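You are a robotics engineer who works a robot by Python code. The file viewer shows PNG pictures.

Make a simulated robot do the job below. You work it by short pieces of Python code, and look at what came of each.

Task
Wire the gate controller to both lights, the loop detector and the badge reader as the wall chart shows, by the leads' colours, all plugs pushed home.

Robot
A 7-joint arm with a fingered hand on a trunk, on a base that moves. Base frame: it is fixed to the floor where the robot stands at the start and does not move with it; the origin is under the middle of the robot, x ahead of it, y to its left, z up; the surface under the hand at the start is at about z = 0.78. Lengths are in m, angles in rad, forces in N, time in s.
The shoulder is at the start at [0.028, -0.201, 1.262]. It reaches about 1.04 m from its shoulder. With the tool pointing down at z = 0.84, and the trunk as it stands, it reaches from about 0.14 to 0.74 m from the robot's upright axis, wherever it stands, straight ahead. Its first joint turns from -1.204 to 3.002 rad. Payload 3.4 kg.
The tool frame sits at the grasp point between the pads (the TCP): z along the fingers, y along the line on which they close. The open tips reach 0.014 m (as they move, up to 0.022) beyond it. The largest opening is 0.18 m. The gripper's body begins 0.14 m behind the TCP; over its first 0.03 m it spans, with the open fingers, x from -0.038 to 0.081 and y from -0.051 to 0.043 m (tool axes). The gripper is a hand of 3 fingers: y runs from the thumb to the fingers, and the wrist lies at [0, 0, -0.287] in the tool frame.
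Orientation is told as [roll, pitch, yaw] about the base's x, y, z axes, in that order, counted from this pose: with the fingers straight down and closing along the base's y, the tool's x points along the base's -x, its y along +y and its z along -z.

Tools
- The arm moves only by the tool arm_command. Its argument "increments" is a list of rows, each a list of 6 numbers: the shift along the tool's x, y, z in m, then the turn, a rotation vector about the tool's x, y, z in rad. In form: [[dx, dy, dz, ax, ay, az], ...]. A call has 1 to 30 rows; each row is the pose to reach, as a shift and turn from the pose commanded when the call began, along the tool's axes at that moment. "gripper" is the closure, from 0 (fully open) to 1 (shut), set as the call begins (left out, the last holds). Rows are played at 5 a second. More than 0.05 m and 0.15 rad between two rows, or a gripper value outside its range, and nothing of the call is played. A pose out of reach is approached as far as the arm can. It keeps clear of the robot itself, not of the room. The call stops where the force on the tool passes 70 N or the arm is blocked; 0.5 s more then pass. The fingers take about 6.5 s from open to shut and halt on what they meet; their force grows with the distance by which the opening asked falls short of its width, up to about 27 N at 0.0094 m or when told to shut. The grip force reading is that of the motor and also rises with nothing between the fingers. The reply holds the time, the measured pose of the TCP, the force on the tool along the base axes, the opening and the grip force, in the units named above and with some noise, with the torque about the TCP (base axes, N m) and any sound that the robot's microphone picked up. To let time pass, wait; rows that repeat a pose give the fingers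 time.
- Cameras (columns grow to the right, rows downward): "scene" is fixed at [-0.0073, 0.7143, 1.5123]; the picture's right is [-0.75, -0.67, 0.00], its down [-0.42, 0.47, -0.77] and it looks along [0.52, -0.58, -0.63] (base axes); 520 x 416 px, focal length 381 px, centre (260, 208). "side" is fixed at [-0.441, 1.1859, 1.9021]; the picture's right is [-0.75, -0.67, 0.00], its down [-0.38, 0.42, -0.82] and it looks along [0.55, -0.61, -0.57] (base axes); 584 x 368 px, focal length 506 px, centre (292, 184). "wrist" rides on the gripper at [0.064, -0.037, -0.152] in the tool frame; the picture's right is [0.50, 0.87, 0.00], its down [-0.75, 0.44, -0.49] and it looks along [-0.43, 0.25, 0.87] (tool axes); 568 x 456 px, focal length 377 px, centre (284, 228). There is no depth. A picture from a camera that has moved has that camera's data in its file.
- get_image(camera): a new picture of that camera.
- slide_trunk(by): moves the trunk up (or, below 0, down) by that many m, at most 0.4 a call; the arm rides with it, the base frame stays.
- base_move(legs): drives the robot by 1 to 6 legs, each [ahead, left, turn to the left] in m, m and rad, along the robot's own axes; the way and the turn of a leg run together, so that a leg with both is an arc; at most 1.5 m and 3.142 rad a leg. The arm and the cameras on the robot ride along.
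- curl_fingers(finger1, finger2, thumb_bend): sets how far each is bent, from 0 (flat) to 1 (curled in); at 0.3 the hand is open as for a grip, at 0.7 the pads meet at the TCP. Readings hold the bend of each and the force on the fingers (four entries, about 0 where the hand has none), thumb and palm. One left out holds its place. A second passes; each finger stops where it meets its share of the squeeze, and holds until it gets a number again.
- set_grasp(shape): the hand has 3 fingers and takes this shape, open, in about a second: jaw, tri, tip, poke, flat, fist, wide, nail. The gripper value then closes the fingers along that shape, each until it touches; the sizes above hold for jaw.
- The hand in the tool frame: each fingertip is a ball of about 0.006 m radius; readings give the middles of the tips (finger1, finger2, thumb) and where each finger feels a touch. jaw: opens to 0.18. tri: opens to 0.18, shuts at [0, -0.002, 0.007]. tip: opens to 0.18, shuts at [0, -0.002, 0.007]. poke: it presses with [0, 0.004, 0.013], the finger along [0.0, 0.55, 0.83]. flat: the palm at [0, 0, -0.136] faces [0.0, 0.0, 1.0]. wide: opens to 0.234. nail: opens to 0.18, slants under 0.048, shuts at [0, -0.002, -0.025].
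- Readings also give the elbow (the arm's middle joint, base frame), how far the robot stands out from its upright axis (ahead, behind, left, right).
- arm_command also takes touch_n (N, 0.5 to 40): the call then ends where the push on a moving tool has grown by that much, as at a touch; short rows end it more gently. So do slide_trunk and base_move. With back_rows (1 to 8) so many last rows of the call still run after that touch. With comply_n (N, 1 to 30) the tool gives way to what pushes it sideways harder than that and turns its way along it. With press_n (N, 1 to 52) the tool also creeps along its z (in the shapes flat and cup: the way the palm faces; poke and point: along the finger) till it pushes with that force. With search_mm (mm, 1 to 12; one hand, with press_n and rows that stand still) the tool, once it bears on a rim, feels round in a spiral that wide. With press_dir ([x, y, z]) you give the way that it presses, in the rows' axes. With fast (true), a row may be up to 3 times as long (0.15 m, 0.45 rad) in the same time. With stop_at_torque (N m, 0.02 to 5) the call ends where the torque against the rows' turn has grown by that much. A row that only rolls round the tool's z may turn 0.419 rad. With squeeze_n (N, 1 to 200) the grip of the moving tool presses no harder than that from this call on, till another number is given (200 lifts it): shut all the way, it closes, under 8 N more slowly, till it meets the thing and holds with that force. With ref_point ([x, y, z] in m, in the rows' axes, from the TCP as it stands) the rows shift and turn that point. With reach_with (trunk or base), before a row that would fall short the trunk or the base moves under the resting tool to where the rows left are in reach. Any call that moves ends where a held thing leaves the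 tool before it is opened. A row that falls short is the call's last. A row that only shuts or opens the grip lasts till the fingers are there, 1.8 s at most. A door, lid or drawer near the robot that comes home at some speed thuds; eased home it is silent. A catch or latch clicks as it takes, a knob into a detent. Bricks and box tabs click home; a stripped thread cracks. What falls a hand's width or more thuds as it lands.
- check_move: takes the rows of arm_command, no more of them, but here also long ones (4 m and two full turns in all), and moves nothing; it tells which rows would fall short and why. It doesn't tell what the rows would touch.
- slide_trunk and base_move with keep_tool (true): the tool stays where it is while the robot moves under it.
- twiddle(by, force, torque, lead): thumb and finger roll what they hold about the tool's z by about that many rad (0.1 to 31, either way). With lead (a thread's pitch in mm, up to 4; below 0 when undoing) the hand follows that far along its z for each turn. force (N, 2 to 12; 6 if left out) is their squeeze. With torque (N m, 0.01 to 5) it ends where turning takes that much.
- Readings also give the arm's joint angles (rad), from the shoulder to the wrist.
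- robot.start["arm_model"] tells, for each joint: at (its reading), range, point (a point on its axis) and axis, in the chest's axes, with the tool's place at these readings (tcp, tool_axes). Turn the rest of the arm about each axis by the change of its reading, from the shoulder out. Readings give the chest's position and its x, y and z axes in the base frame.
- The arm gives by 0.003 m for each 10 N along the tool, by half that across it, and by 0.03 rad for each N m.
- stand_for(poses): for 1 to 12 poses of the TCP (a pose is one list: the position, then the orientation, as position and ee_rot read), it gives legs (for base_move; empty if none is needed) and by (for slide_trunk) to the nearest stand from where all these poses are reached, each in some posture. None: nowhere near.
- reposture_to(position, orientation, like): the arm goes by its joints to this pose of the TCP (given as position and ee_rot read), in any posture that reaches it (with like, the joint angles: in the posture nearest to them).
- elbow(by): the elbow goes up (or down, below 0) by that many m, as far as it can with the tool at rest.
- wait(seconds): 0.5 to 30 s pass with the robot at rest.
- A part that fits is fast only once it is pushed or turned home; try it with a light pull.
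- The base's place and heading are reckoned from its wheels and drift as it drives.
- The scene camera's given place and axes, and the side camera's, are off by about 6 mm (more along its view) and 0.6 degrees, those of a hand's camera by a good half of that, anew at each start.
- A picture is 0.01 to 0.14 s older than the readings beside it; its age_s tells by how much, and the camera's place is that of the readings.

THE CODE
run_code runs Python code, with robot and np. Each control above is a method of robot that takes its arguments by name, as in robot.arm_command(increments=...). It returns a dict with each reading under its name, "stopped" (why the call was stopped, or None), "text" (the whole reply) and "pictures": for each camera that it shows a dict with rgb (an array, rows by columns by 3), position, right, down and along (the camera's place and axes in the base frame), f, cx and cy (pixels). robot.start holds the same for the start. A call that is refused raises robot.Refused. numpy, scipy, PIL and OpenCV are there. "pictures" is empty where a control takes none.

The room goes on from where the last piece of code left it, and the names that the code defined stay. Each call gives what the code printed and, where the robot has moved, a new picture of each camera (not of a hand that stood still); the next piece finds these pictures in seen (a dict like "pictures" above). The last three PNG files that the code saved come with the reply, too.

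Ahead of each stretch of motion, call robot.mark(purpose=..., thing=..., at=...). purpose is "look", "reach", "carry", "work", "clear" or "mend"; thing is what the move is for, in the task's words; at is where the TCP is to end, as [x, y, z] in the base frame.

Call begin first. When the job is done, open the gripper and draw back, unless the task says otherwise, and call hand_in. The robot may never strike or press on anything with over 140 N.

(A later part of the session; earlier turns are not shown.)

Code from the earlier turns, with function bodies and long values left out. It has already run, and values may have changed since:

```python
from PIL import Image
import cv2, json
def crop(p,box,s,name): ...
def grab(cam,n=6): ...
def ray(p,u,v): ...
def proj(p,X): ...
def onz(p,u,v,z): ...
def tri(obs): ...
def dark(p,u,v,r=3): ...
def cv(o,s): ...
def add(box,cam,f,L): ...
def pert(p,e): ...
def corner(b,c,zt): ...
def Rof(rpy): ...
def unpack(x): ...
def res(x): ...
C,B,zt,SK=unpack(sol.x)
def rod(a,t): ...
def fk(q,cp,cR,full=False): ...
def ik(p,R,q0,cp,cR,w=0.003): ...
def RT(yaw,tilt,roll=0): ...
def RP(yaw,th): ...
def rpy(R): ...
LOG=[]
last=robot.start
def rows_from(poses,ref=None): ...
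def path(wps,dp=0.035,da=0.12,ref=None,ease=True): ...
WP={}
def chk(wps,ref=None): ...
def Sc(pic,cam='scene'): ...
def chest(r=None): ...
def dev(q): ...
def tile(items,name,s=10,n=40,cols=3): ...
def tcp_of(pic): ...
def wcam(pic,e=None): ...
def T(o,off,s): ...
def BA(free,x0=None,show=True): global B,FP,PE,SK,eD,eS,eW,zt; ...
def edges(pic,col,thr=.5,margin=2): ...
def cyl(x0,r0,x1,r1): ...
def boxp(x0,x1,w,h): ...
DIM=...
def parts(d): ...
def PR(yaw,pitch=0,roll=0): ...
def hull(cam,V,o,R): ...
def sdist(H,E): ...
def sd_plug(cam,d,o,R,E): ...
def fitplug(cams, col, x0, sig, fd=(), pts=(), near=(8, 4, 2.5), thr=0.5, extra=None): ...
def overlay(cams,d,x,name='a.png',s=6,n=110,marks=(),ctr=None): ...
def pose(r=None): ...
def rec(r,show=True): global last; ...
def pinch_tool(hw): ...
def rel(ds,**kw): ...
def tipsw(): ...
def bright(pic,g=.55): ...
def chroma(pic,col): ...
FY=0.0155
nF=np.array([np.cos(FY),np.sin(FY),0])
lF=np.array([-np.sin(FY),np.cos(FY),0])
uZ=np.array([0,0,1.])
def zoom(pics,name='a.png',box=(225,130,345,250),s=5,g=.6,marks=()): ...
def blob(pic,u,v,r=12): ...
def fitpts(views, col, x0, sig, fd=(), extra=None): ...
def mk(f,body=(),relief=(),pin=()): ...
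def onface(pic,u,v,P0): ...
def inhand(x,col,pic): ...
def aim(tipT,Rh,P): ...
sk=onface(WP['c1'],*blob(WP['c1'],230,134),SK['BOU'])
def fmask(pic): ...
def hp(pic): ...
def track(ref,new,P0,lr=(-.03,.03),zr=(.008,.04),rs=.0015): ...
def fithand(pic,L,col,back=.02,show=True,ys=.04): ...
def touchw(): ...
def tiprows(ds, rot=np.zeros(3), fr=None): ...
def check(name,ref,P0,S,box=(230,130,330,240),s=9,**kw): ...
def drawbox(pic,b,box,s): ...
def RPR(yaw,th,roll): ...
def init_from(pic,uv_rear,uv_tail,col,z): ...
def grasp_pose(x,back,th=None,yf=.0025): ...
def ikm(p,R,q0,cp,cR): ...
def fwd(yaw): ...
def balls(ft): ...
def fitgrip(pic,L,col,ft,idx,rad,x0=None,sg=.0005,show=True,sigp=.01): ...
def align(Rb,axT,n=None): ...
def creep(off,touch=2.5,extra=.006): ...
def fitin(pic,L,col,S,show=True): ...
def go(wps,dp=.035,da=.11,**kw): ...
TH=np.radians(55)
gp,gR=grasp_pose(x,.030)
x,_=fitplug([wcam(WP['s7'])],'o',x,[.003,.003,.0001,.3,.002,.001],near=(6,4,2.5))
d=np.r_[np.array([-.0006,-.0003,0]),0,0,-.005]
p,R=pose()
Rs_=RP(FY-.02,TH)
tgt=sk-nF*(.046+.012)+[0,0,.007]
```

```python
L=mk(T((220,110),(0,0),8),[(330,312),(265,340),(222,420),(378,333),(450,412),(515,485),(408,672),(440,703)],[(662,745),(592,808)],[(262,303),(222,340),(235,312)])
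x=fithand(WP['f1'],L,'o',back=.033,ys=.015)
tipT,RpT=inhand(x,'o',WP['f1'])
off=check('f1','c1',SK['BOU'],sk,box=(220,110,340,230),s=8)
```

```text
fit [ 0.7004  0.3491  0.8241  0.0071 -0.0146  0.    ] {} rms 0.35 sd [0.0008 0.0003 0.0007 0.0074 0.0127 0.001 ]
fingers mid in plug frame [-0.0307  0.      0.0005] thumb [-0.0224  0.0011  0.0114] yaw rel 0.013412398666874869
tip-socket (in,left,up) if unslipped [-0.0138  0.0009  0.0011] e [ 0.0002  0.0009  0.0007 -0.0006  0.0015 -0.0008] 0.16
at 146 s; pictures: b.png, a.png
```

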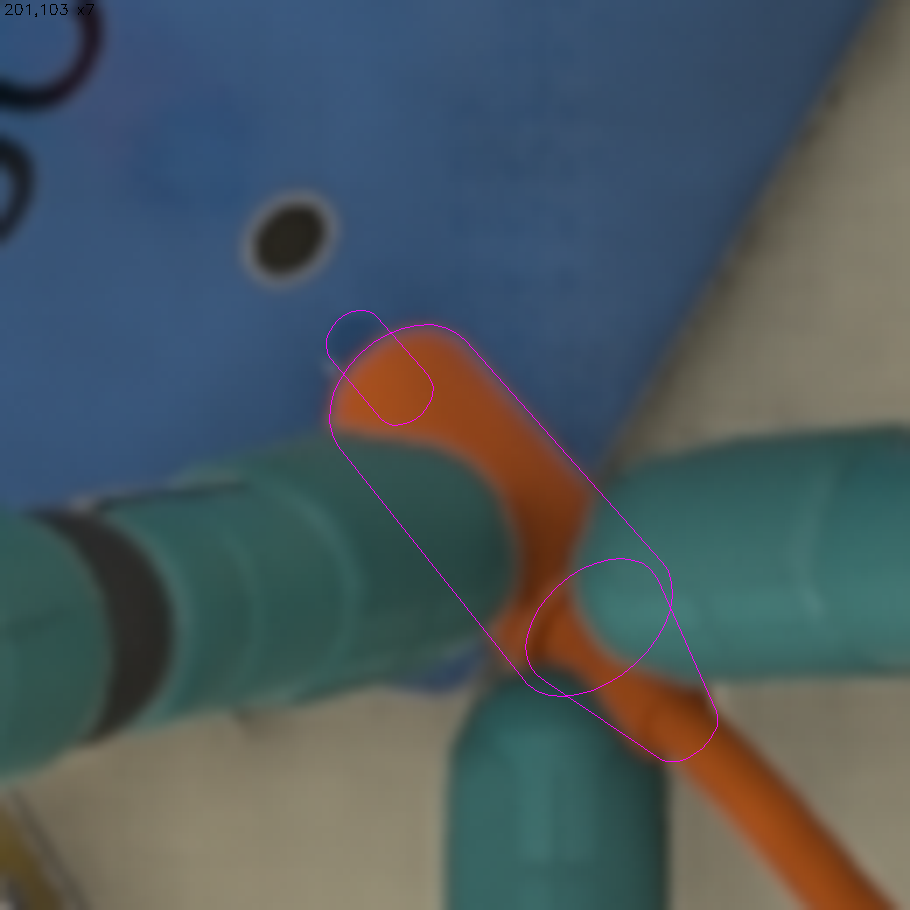

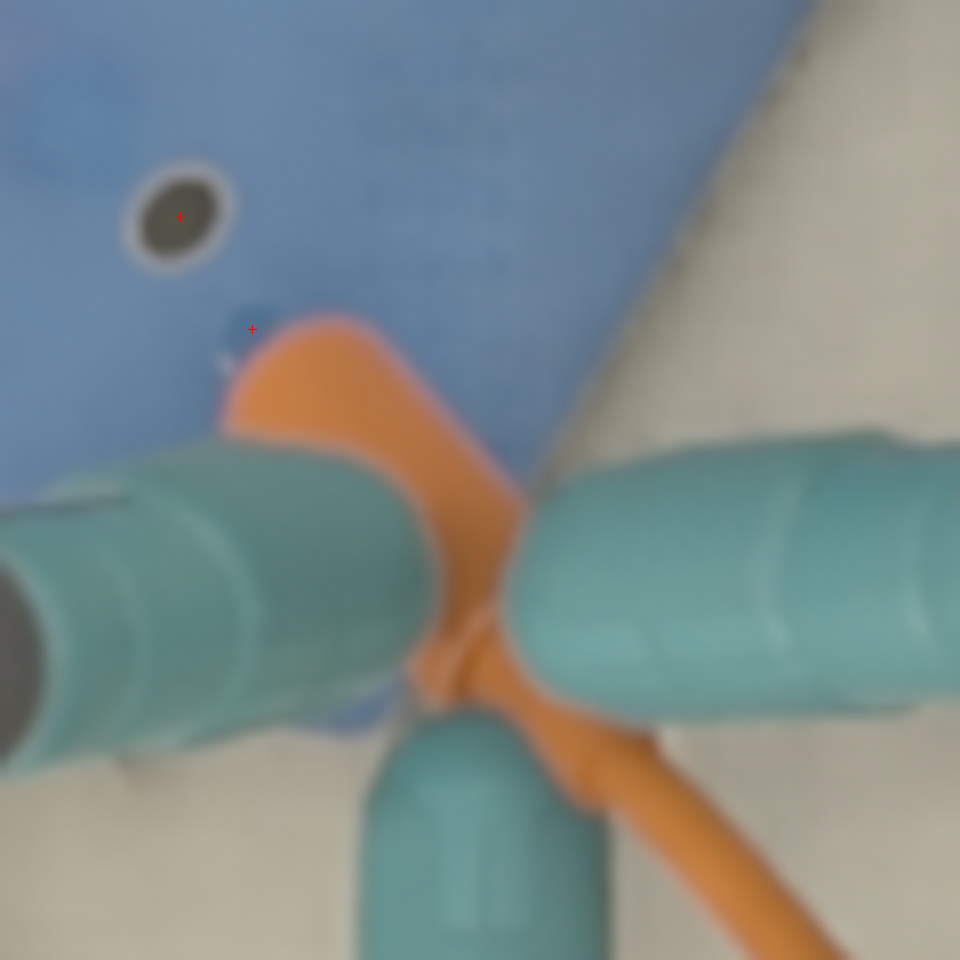

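```python
robot.mark(purpose='work',thing='orange plug into the loop detector',at=[.688,.349,.830])
creep(off+[.001,.00045,-.0008],touch=2)
off=check('f2','c1',SK['BOU'],sk,box=(230,125,320,215),s=10)
```

```text
TCP [0.6769 0.3472 0.8309] [-0.9641  0.003   1.566 ] {'stopped': "stopped in row 9: the force on the tool changed by as much as was asked; the commanded pose now lies on the row's line, as far along as the tool got", 't': 147.9, 'wrist_force': [-0.8, -0.5, 0.1], 'moment': [-0.03, 0.0, -0.01], 'gripper_width': 0.0018, 'grasp_force': 5.2, 'bend': [0.7, 0.7, 0.67], 'finger forces': [5.4, 5.8, 0.0, 0.0, 0.0, 0.0], 'fingertips': [[0.0083, 0.0031, 0.006], [-0.0064, 0.003, 0.0064], [-0.0004, -0.0122, 0.0073]], 'touch': [[0.0038, 0.0027, 0.0075], [-0.0026, 0.0033, 0.0073], None], 'joint angles': [1.991, 0.274, -1.868, 1.927, -2.44, 1.443, 1.829], 'elbow': [0.4557, 0.0246, 1.1501], 'stopped in row 9': "the force on the tool changed by as much as was asked; the commanded pose now lies on the row's line, as far along as the tool got"}
tip-socket (in,left,up) if unslipped [-0.0015 -0.002   0.0009] e [ 0.0008  0.0008 -0.0005  0.0002  0.0012 -0.0009] 0.21
at 148 s; pictures: scene, wrist, side, a.png
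```

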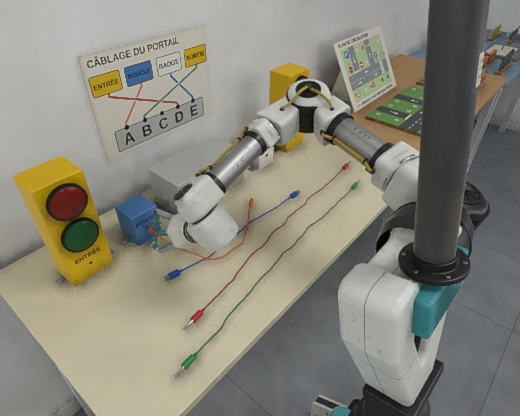

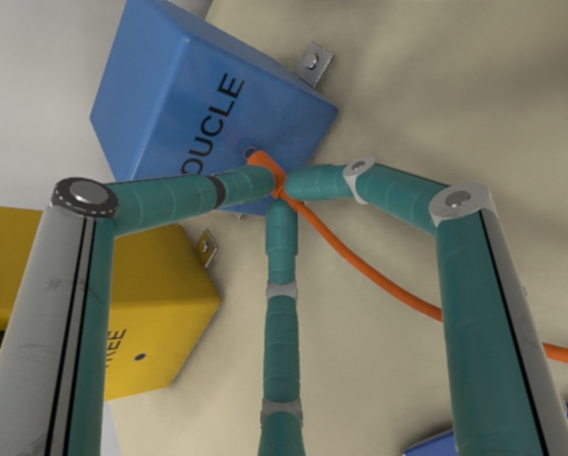

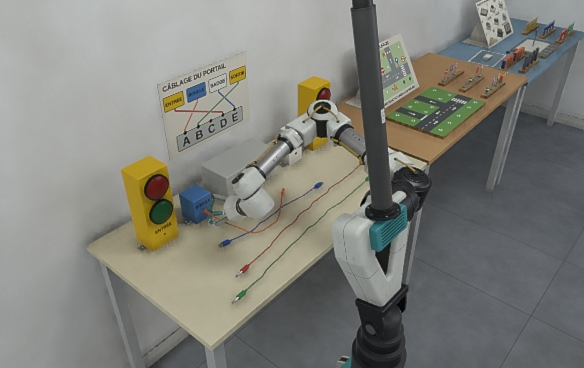

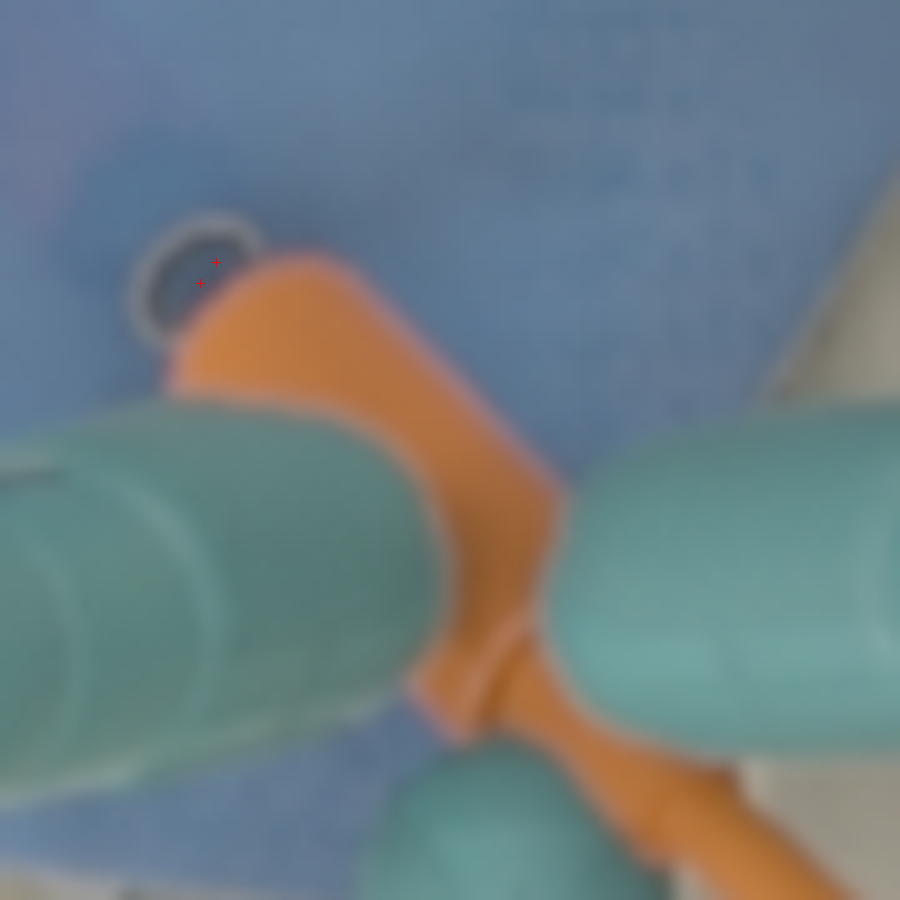

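```python
off=check('f3','c1',SK['BOU'],sk)
Image.fromarray(WP['f3']['rgb']).resize((1136,912),Image.BICUBIC).save('b.png')
sc=grab('scene',4);Image.fromarray(sc['rgb']).resize((1040,832),Image.BICUBIC).save('c.png')
```

```text
tip-socket (in,left,up) if unslipped [-0.0015 -0.002   0.0009] e [ 0.0008  0.0008 -0.0005  0.0002  0.0012 -0.0009] 0.21
at 148 s; pictures: a.png, b.png, c.png
```

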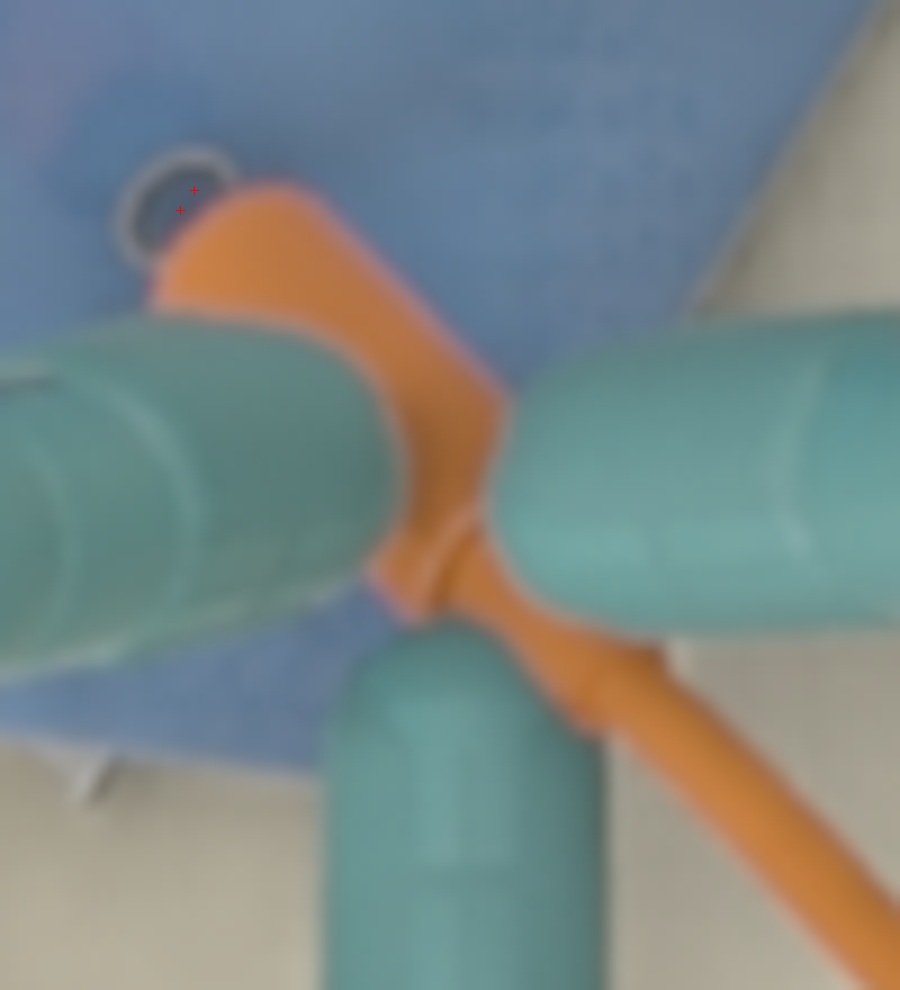

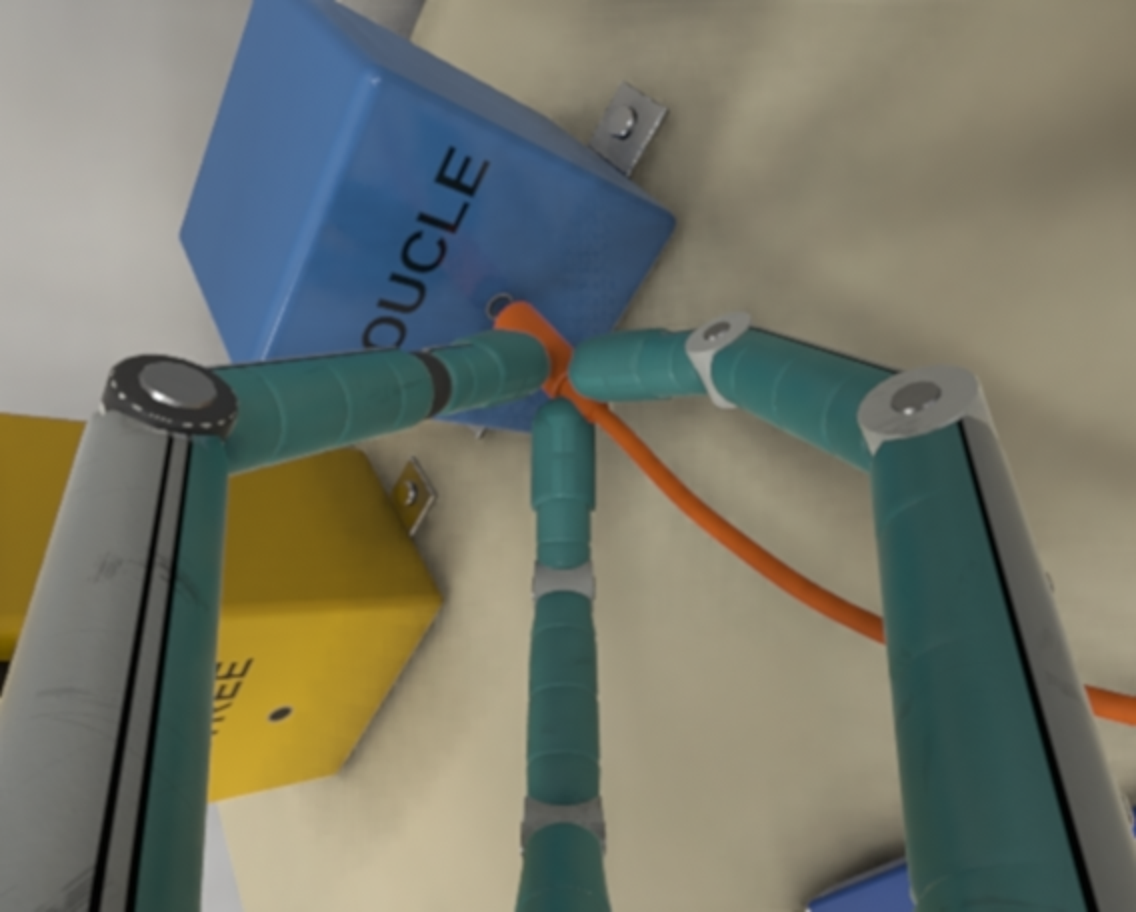

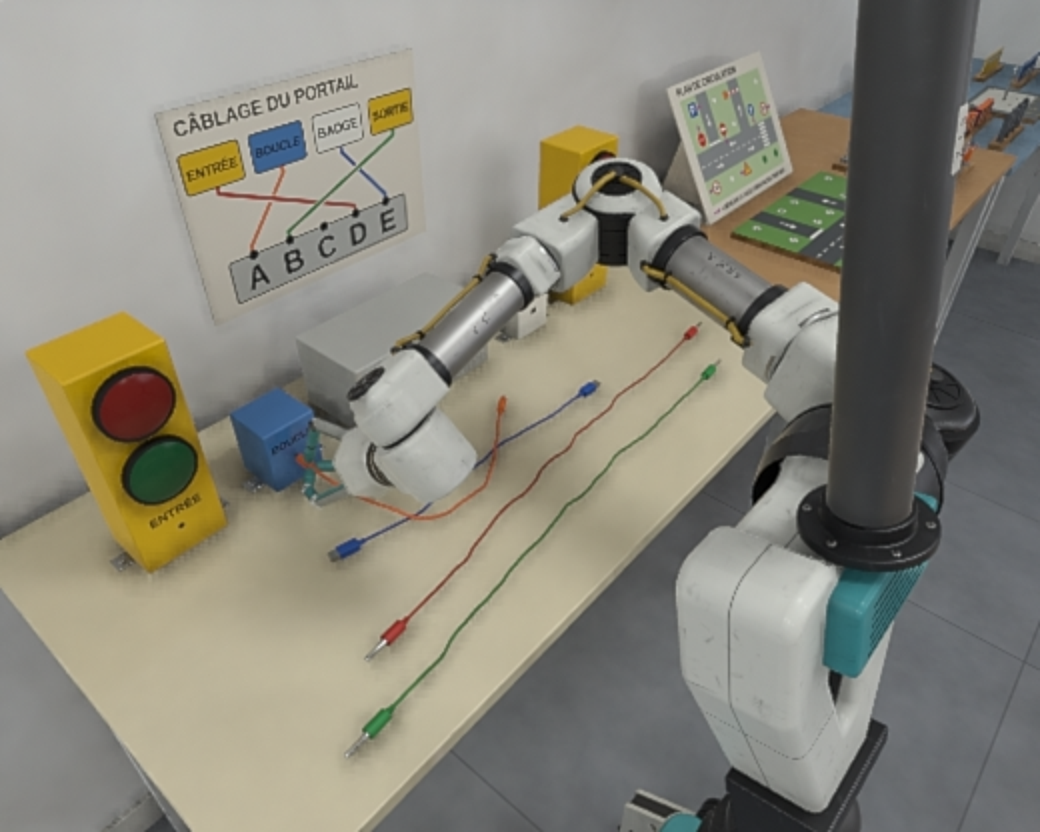

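```python
robot.mark(purpose='work',thing='orange plug into the loop detector (BOUCLE)',at=[0.690,0.348,0.831])
ds=[lF*.0013+nF*s for s in (.002,.005,.008,.011,.011,.011)]
rel(ds)
off=check('f4','c1',SK['BOU'],sk)
```

```text
TCP [0.6828 0.3495 0.8295] [-0.9546  0.0057  1.5671] {'stopped': None, 't': 149.2, 'wrist_force': [-11.5, 0.5, 0.2], 'mean force': [-10.78, -0.1, -0.96], 'moment': [0.0, 0.06, 0.0], 'gripper_width': 0.0052, 'grasp_force': 8.8, 'bend': [0.69, 0.69, 0.67], 'finger forces': [9.3, 8.2, 0.0, 0.0, 0.1, 0.0], 'fingertips': [[0.0084, 0.0073, 0.0062], [-0.0071, 0.0058, 0.0075], [-0.0004, -0.0122, 0.0073]], 'touch': [[0.0052, 0.0061, 0.0095], [-0.0042, 0.0057, 0.0084], None], 'joint angles': [1.986, 0.272, -1.862, 1.899, -2.429, 1.424, 1.806], 'elbow': [0.4528, 0.0264, 1.1495]}
tip-socket (in,left,up) if unslipped [0.0038 0.0009 0.0006] e [ 0.0002  0.0013  0.001   0.0006  0.0007 -0.0008] 0.23
at 149 s; pictures: scene, wrist, side, a.png
```

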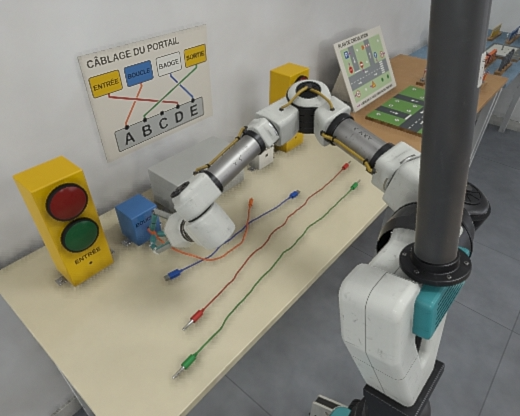

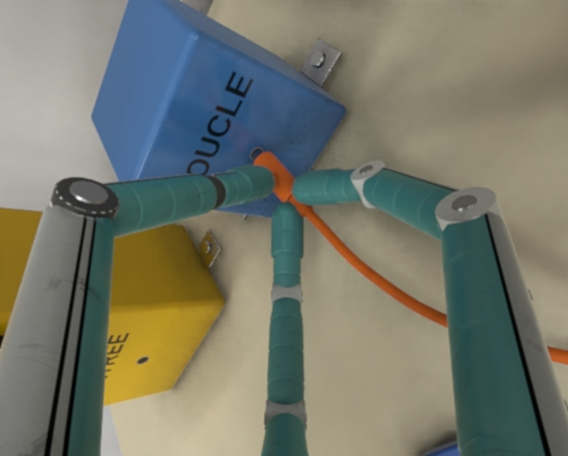

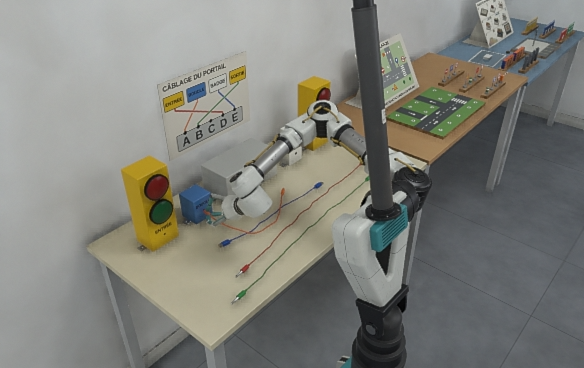

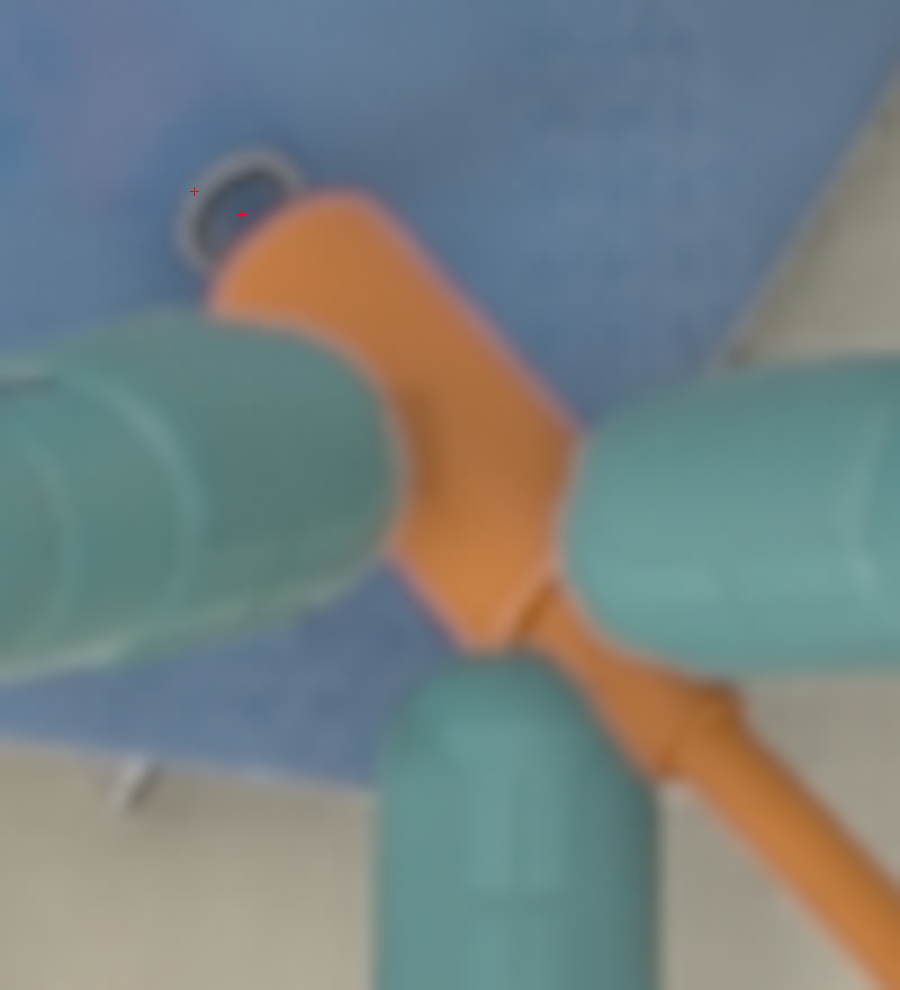

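```python
f=T((230,130),(0,0),9)
L=mk(f,body=[(210,298),(224,258),(255,222),(295,198),(335,190),(368,197),(400,228),(450,286),(500,343),(550,400),(578,432),(388,548),(420,588),(455,632),(478,650)],relief=[(545,650),(600,710),(655,773),(735,705)])
e=track(WP['c1'],WP['f4'],SK['BOU'])[1]
x=fitin(WP['f4'],L,'o',sk-e[:3])
p,R=pose();ft=balls(last['fingertips']);print([PR(*x[3:]).T@(p+R@a-x[:3]) for a in ft])
L3=mk(f,body=[(152,295),(166,255),(200,215),(240,190),(275,182),(312,192),(350,228),(400,284),(450,340),(503,398),(368,572),(395,603),(415,621)],relief=[(470,620),(530,675),(580,722),(665,660)])
e3=track(WP['c1'],WP['f3'],SK['BOU'])[1]
x3=fitin(WP['f3'],L3,'o',sk-e3[:3],show=False)
sc=grab('scene',10);crop(sc,(130,205,190,260),14,'c.png')
```

```text
fit [ 0.7158  0.3481  0.8221 -0.0019  0.0339 -0.    ] {} rms 0.89 sd [0.0005 0.0002 0.0003 0.0144 0.0243 0.001 ]
gap 0.006782474084061467
[array([-0.032 , -0.0085, -0.0022]), array([-0.03  ,  0.0097, -0.0019]), array([-0.0178,  0.0018,  0.0145])]
fit [ 0.7145  0.3483  0.8235  0.0309  0.0263 -0.    ] {} rms 0.69 sd [0.0006 0.0002 0.0004 0.0141 0.0265 0.001 ]
gap 0.007406280756521153
at 149 s; pictures: b.png, c.png
```

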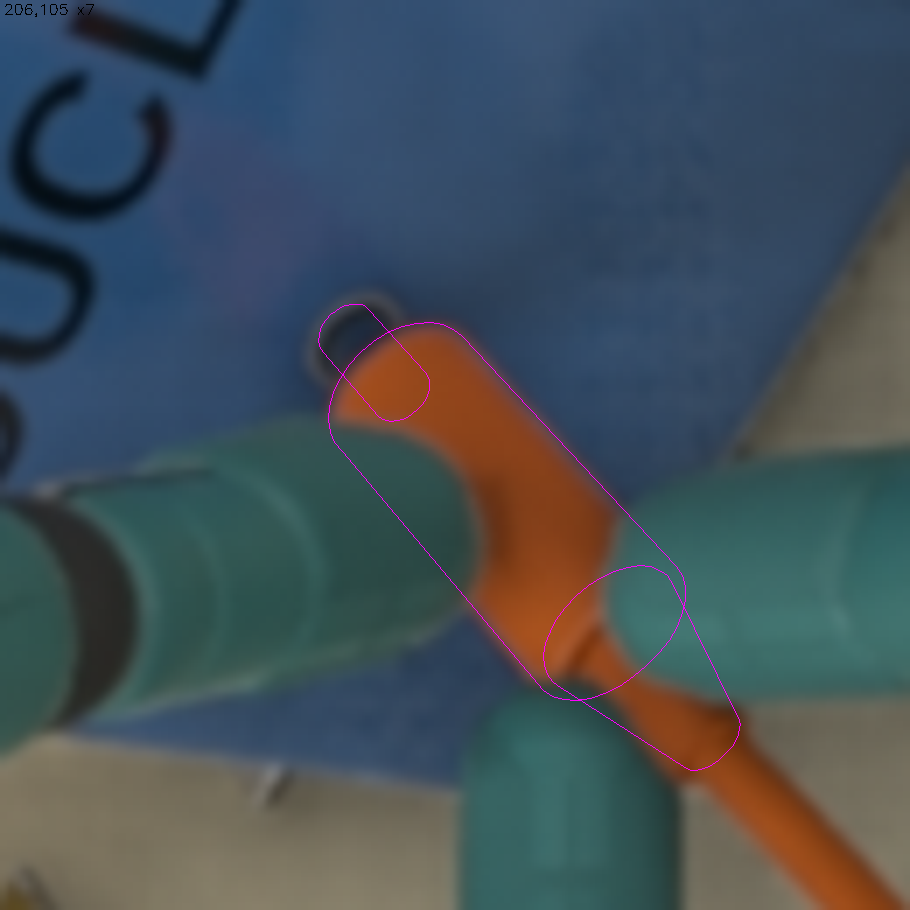

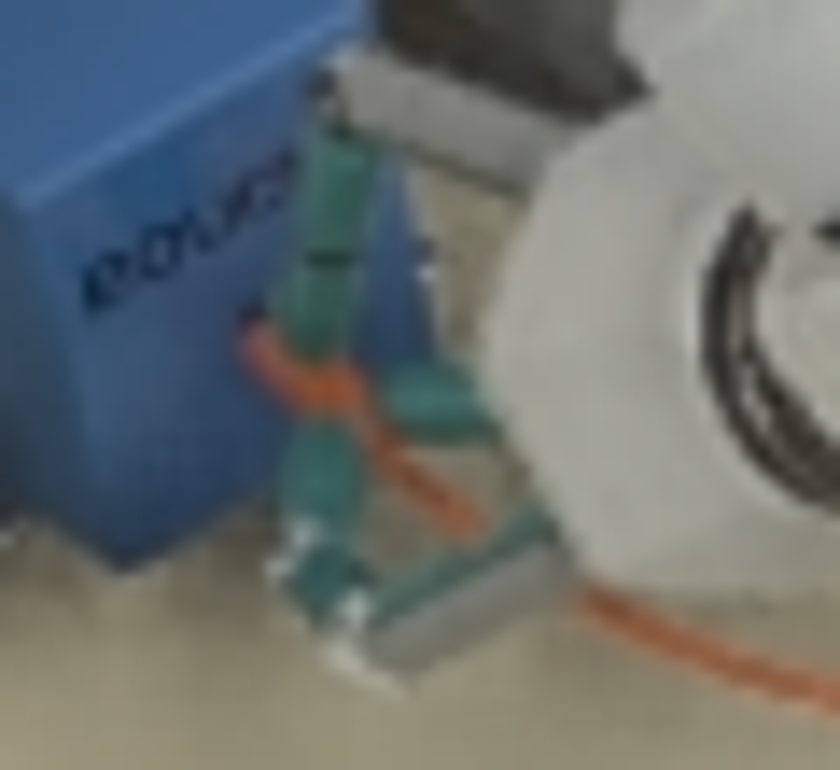

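```python
ds=[nF*s+uZ*s*.12-lF*.0004 for s in (.002,.004,.006,.006,.006)]
rel(ds)
off=check('f5','c1',SK['BOU'],sk)
```

```text
TCP [0.6859 0.3498 0.8299] [-0.9509  0.0034  1.5696] {'stopped': None, 't': 150.3, 'wrist_force': [-18.6, 0.3, 0.1], 'mean force': [-18.14, -0.66, -0.53], 'moment': [-0.02, 0.25, 0.0], 'gripper_width': 0.0078, 'grasp_force': 11.6, 'bend': [0.68, 0.68, 0.67], 'finger forces': [12.3, 11.0, 0.0, 0.0, 0.1, 0.0], 'fingertips': [[0.0082, 0.0086, 0.0072], [-0.0075, 0.0077, 0.0067], [-0.0004, -0.0122, 0.0073]], 'touch': [[0.0045, 0.0086, 0.0084], [-0.0036, 0.008, 0.0086], None], 'joint angles': [1.986, 0.276, -1.861, 1.888, -2.423, 1.412, 1.792], 'elbow': [0.4528, 0.0241, 1.1463]}
tip-socket (in,left,up) if unslipped [0.0061 0.0012 0.0008] e [-0.0005  0.0013  0.001  -0.0008  0.0011 -0.0009] 0.25
at 150 s; pictures: scene, wrist, side, a.png
```

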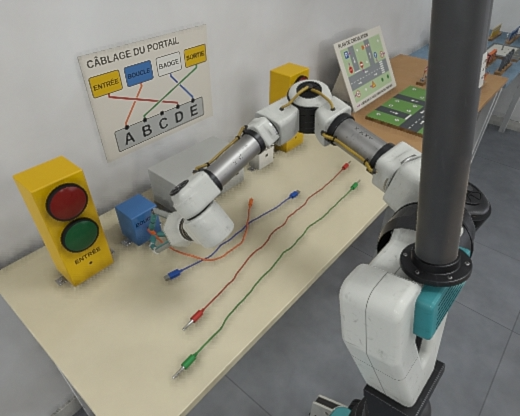

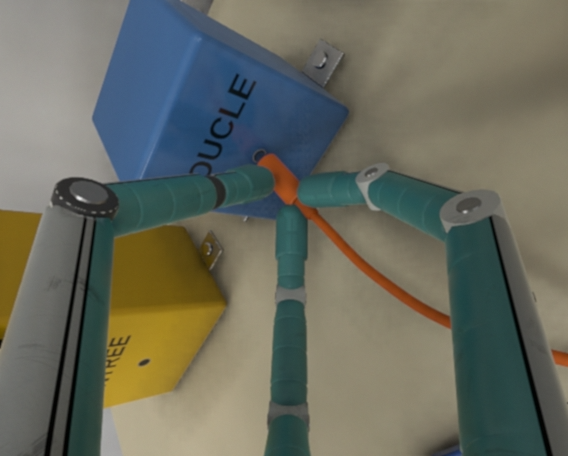

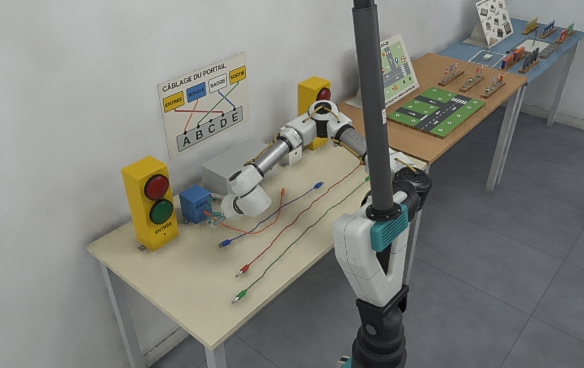

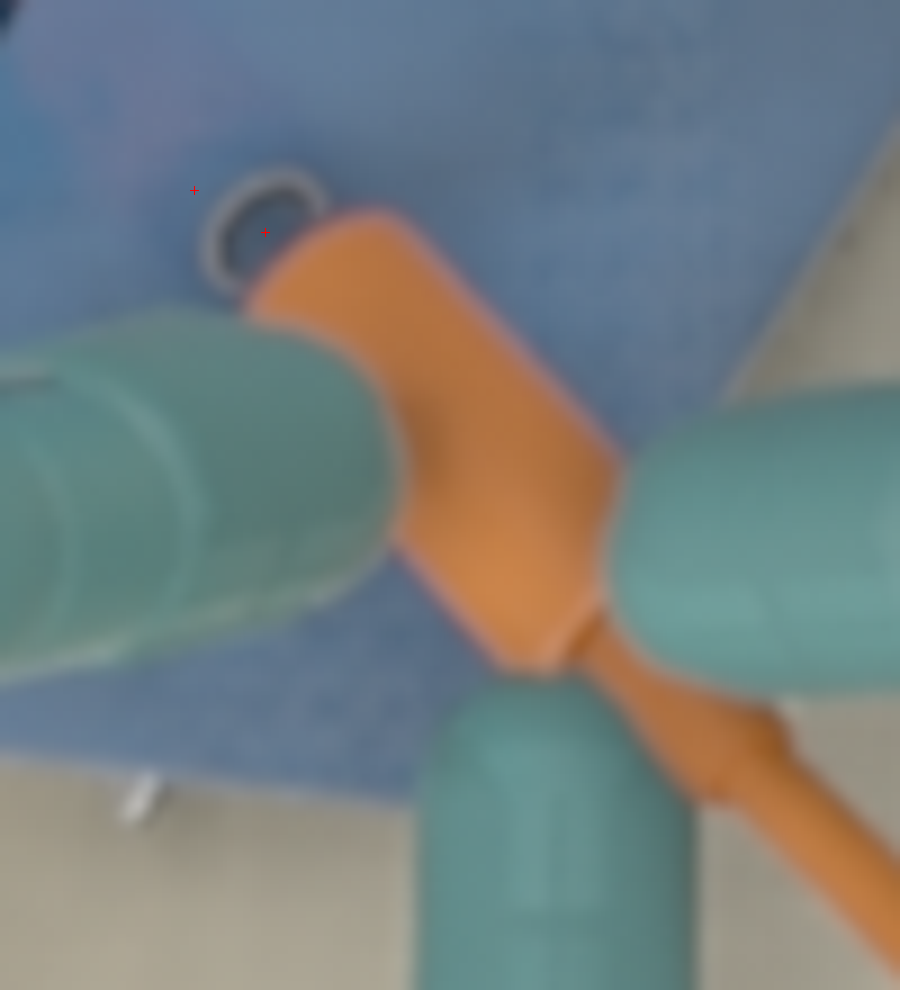

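```python
print(list(WP.keys()))
WP['f5']=grab('wrist',40)
def big(pic,c,h=16,s=14,lo=20,hi=150):
    u,v=int(round(c[0])),int(round(c[1]));a=pic['f32'] if 'f32' in pic else pic['rgb'].astype(np.float32)
    a=a[v-h:v+h,u-h:u+h];a=cv2.resize(a,None,fx=s,fy=s,interpolation=cv2.INTER_LANCZOS4)
    return np.clip((a-lo)/(hi-lo)*255,0,255).astype(np.uint8)
ks=[k for k in WP if 'r' in WP[k]]
for k in ks:
    r=WP[k]['r'];print(k,r.get('t'),r.get('position'),r.get('wrist_force'))
```

```text
['w1', 'w2', 'w3', 'w4', 'w5', 'g1', 'g2', 'g3', 'g4', 'c1', 'c2', 'c3', 'c4', 's1', 's2', 's3', 's5', 'c5', 'c6', 'c7', 'c8', 'c9', 'c10', 'c11', 'c12', 'e1', 'e2', 'm1', 'm2', 'm3', 'e3', 'e4', 'e5', 'e6', 'e7', 'e8', 'e9', 'e10', 'e11', 'e12', 'e13', 'd1', 'd2', 'd3', 'd4', 'd5', 'd6', 'd7', 'd8', 's6', 's7', 's8', 'f1', 'f2', 'f3', 'f4', 'f5']
w1 None None None
w2 None None None
w3 None None None
w4 None None None
w5 None None None
g1 None None None
g2 None None None
g3 None None None
g4 None None None
c1 None None None
c2 None None None
c3 None None None
c4 None None None
s1 None None None
s2 None None None
s3 None None None
s5 None None None
c5 None None None
c6 None None None
c7 None None None
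c8 None None None
c9 None None None
c10 None None None
c11 None None None
c12 None None None
e1 None None None
e2 None None None
m1 None None None
m2 None None None
m3 None None None
e3 None None None
e4 None None None
e5 None None None
e6 None None None
e7 None None None
e8 None None None
e9 None None None
e10 None None None
e11 None None None
e12 None None None
e13 None None None
d1 None None None
d2 None None None
d3 None None None
d4 None None None
d5 None None None
d6 None None None
d7 None None None
d8 None None None
s6 None None None
s7 None None None
s8 None None None
f1 None None None
f2 None None None
f3 None None None
f4 None None None
f5 None None None
at 150 s; pictures: none, as the robot has not moved
```

```python
ks=['c1','c2','c3','c4','c5','c6','c7','c8','c9','c10','c11','c12','d1','d2','d3','d4','d5','d6','d7','d8','f1','f3','f4','f5']
ims=[]
for k in ks:
    try:
        e=track(WP['c1'],WP[k],SK['BOU'])[1]
    except Exception as ex: e=np.zeros(6)
    c=proj(wcam(WP[k]),sk-e[:3])
    im=np.ascontiguousarray(big(WP[k],c+[5,5],h=20,s=6,lo=10,hi=190));cv2.putText(im,k,(5,20),0,.7,(255,255,255),2);ims.append(im)
Image.fromarray(np.vstack([np.hstack(ims[i:i+6]) for i in range(0,24,6)])).save('a.png')
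c=proj(wcam(WP['f5']),sk-track(WP['c1'],WP['f5'],SK['BOU'])[1][:3]);print(c)
Image.fromarray(big(WP['f5'],c,h=14,s=30,lo=20,hi=120)).save('b.png')
for r in LOG:
    if r['p'][0]>.66 and abs(r['p'][2]-.83)<.015: print(r['t'],r['p'],r.get('mean force',r['wrist_force']),r.get('finger forces'),r.get('sound'))
```

```text
[259.518 155.85 ]
Traceback (most recent call last):
  File "code95", line 13, in <module>
    if r['p'][0]>.66 and abs(r['p'][2]-.83)<.015: print(r['t'],r['p'],r.get('mean force',r['wrist_force']),r.get('finger forces'),r.get('sound'))
       ~^^^^^
KeyError: 'p'
at 150 s; pictures: a.png, b.png
```

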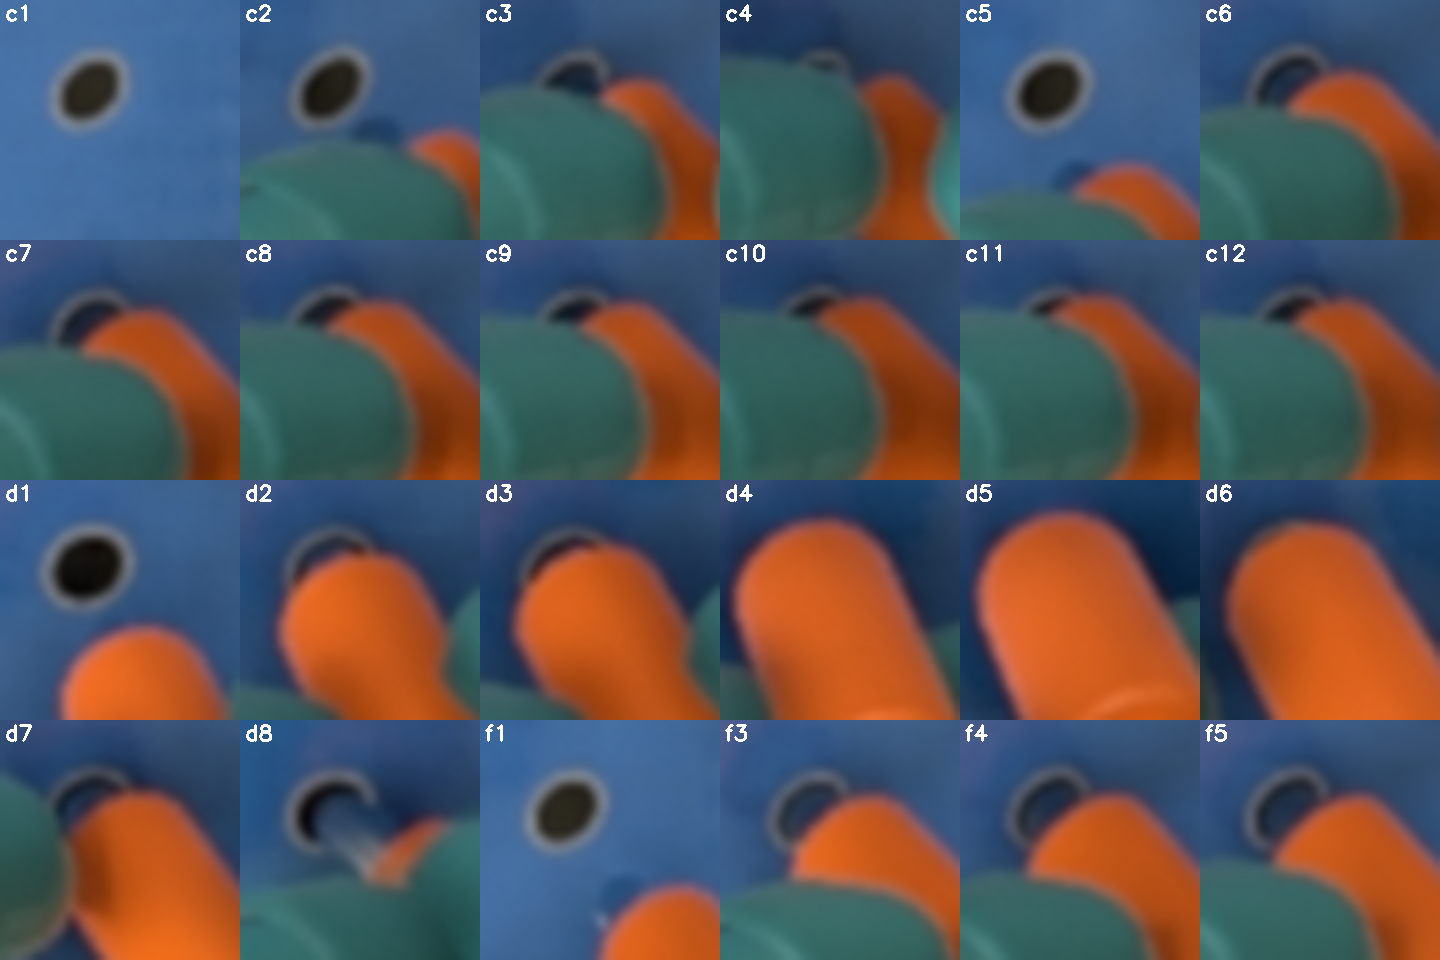

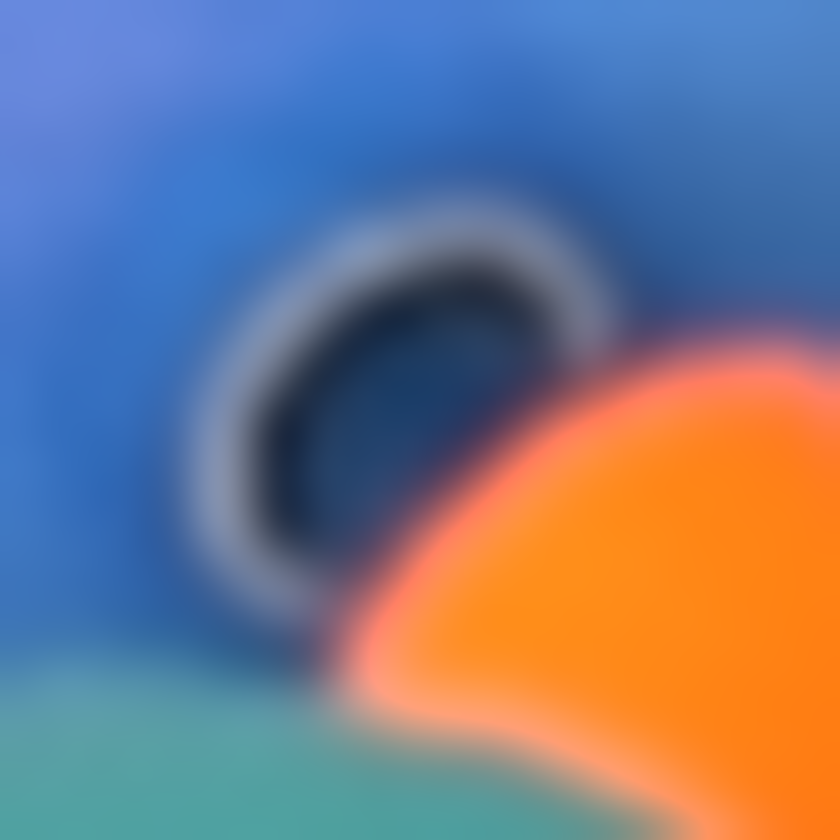

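```python
for r in LOG:
    p=r.get('p',r.get('position'))
    if p is not None and p[0]>.66 and abs(p[2]-.83)<.015: print(r['t'],np.round(p,4),r.get('mean force',r['wrist_force']),r.get('finger forces'),r.get('sound'),r['fingertips'][:2])
for k in ks: print(k,tcp_of(WP[k])[0],WP[k]['r'].get('text','')[:40].replace('\n',' '))
```

```text
32.9 [0.6611 0.3472 0.8316] [0.4, 0.4, -1.3] [6.3, 6.1, 0.1, 0.1, 0.3, 0.0] None [[0.0089, 0.0036, 0.0074], [-0.0098, 0.0033, 0.0072]]
34.2 [0.6853 0.3475 0.8325] [-0.1, -0.8, -1.1] [6.1, 6.2, 0.0, 0.1, 0.2, 0.0] None [[0.0089, 0.0036, 0.0074], [-0.0098, 0.0033, 0.0072]]
36.3 [0.6899 0.3462 0.8347] [-0.7, -0.6, 0.7] [6.6, 6.5, 0.0, 0.0, 0.0, 0.0] None [[0.0089, 0.0036, 0.0074], [-0.0105, 0.0035, 0.0067]]
39.0 [0.6956 0.3477 0.8339] [-1.7, -0.4, 0.4] [5.6, 5.8, 0.0, 0.0, 0.0, 0.0] None [[0.0086, 0.004, 0.0068], [-0.0087, 0.004, 0.0072]]
57.9 [0.6745 0.3495 0.8291] [0.4, -0.4, 0.2] [8.1, 7.8, 0.1, 0.0, 0.0, 0.0] None [[0.009, 0.0013, 0.0066], [-0.0099, 0.002, 0.0059]]
60.1 [0.6826 0.3478 0.8293] [-0.4, 0.1, 0.3] [8.5, 7.9, 0.0, 0.0, 0.1, 0.1] None [[0.009, 0.0013, 0.0066], [-0.0099, 0.002, 0.0059]]
62.2 [0.6848 0.3492 0.8287] [-0.7, -0.6, 0.1] [8.7, 7.7, 0.0, 0.0, 0.0, 0.1] None [[0.0092, 0.0034, 0.0078], [-0.0105, 0.003, 0.0058]]
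63.4 [0.6865 0.3476 0.8285] [-6.89, -0.25, -0.15] [9.3, 8.7, 0.0, 0.1, 0.1, 0.0] None [[0.0088, 0.0039, 0.007], [-0.0099, 0.0034, 0.0051]]
64.3 [0.6889 0.3472 0.8295] [-8.43, -0.19, 0.18] [9.5, 8.8, 0.0, 0.1, 0.1, 0.0] None [[0.0088, 0.0039, 0.007], [-0.009, 0.0041, 0.0058]]
65.6 [0.6891 0.3478 0.8332] [-6.97, -0.42, -0.54] [8.8, 8.4, 0.0, 0.0, 0.0, 0.1] None [[0.0088, 0.0039, 0.007], [-0.009, 0.0041, 0.0058]]
67.4 [0.6868 0.3452 0.8309] [0.71, 0.28, -0.35] [7.2, 7.4, 0.1, 0.1, 0.0, 0.1] None [[0.0093, 0.0032, 0.0068], [-0.0095, 0.0027, 0.0063]]
69.9 [0.6897 0.3471 0.8307] [-6.21, -0.71, 0.33] [9.0, 8.0, 0.1, 0.0, 0.1, 0.0] None [[0.0091, 0.0039, 0.0066], [-0.0096, 0.0037, 0.0066]]
123.5 [0.6831 0.3575 0.8217] [-0.5, 0.0, 0.3] [14.2, 14.3, 0.0, 0.1, 12.8, 0.0] None [[0.0158, 0.0041, 0.0065], [-0.0024, 0.002, 0.0061]]
125.0 [0.6911 0.3556 0.8211] [-0.7, -1.6, 1.6] [17.8, 18.2, 0.0, 0.0, 15.5, 0.0] None [[0.0165, 0.0028, 0.0076], [-0.001, 0.0012, 0.0046]]
126.5 [0.6967 0.3556 0.8224] [-10.65, -0.51, -0.13] [22.9, 22.1, 0.1, 0.1, 0.0, 0.0] None [[0.0164, 0.0052, 0.0062], [-0.0015, 0.003, 0.0049]]
127.9 [0.7043 0.3572 0.8207] [-8.33, 0.27, -1.99] [0.0, 0.0, 0.0, 0.0, 0.1, 0.1] None [[0.0072, 0.0053, 0.0047], [0.0007, 0.004, 0.0056]]
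130.3 [0.7024 0.357  0.8159] [-5.5, -1.4, -2.5] [0.1, 0.1, 0.0, 0.1, 5.5, 0.0] None [[0.0173, 0.0098, 0.007], [-0.0182, 0.01, 0.007]]
131.8 [0.6924 0.3485 0.8243] [-0.8, -0.3, -0.4] [0.0, 0.0, 0.0, 0.0, 0.0, 0.0] None [[0.0148, 0.0082, 0.0079], [-0.0139, 0.0079, 0.0067]]
132.9 [0.6917 0.3472 0.8261] [0.21, 0.14, 0.37] [12.2, 10.1, 0.0, 0.0, 0.0, 0.1] None [[0.0079, 0.002, 0.0062], [-0.0094, 0.0031, 0.006]]
134.3 [0.6887 0.3471 0.8259] [-0.7, 0.2, 0.7] [0.1, 0.1, 0.0, 0.0, 0.0, 0.0] None [[0.0066, 0.0029, 0.0093], [-0.0065, 0.0029, 0.0081]]
145.7 [0.6652 0.3498 0.8299] [1.2, -0.3, -0.2] [5.3, 5.5, 0.1, 0.1, 0.0, 0.0] None [[0.0084, 0.0017, 0.0062], [-0.0068, 0.0012, 0.0068]]
147.9 [0.6769 0.3472 0.8309] [-0.8, -0.5, 0.1] [5.4, 5.8, 0.0, 0.0, 0.0, 0.0] None [[0.0083, 0.0031, 0.006], [-0.0064, 0.003, 0.0064]]
149.2 [0.6828 0.3495 0.8295] [-10.78, -0.1, -0.96] [9.3, 8.2, 0.0, 0.0, 0.1, 0.0] None [[0.0084, 0.0073, 0.0062], [-0.0071, 0.0058, 0.0075]]
150.3 [0.6859 0.3498 0.8299] [-18.14, -0.66, -0.53] [12.3, 11.0, 0.0, 0.0, 0.1, 0.0] None [[0.0082, 0.0086, 0.0072], [-0.0075, 0.0077, 0.0067]]
c1 [0.6611 0.3472 0.8316] taken
c2 [0.6853 0.3475 0.8325] taken
c3 [0.6899 0.3462 0.8347] taken
c4 [0.6956 0.3477 0.8339] taken
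c5 [0.6745 0.3495 0.8291] taken
c6 [0.6826 0.3478 0.8293] taken
c7 [0.6848 0.3492 0.8287] taken
c8 [0.6865 0.3476 0.8285] taken
c9 [0.6889 0.3472 0.8295] taken
c10 [0.6891 0.3478 0.8332] taken
c11 [0.6868 0.3452 0.8309] taken
c12 [0.6897 0.3471 0.8307] taken
d1 [0.6831 0.3575 0.8217] taken
d2 [0.6911 0.3556 0.8211] taken
d3 [0.6967 0.3556 0.8224] taken
d4 [0.7043 0.3572 0.8207] taken
d5 [0.7043 0.3556 0.8139] taken
d6 [0.7024 0.357  0.8159] taken
d7 [0.6924 0.3485 0.8243] taken
d8 [0.6914 0.3471 0.8258] taken
f1 [0.6652 0.3498 0.8299] taken
f3 [0.6769 0.3472 0.8309] taken
f4 [0.6828 0.3495 0.8295] taken
f5 [0.6859 0.3498 0.8299] taken
at 150 s; pictures: none, as the robot has not moved
```

```python
ims=[]
for k in ['f1','f2','f3','f4','f5','c6','c7','d2','d3','d7','d8','c1']:
    e=track(WP['c1'],WP[k],SK['BOU'])[1]
    c=proj(wcam(WP[k]),sk-e[:3])
    im=np.ascontiguousarray(big(WP[k],c+[1,1],h=12,s=15,lo=15,hi=130));cv2.putText(im,k,(5,20),0,.7,(255,255,255),2);ims.append(im)
Image.fromarray(np.vstack([np.hstack(ims[i:i+4]) for i in range(0,12,4)])).save('a.png')
ims=[]
for k in ['s6','s7','s8','w5']:
    ims.append(np.array(Image.fromarray(WP[k]['rgb']).crop((215,115,345,245)).resize((650,650),Image.BICUBIC)))
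Image.fromarray(np.vstack([np.hstack(ims[:2]),np.hstack(ims[2:])])).save('b.png')
```

```text
at 150 s; pictures: a.png, b.png
```

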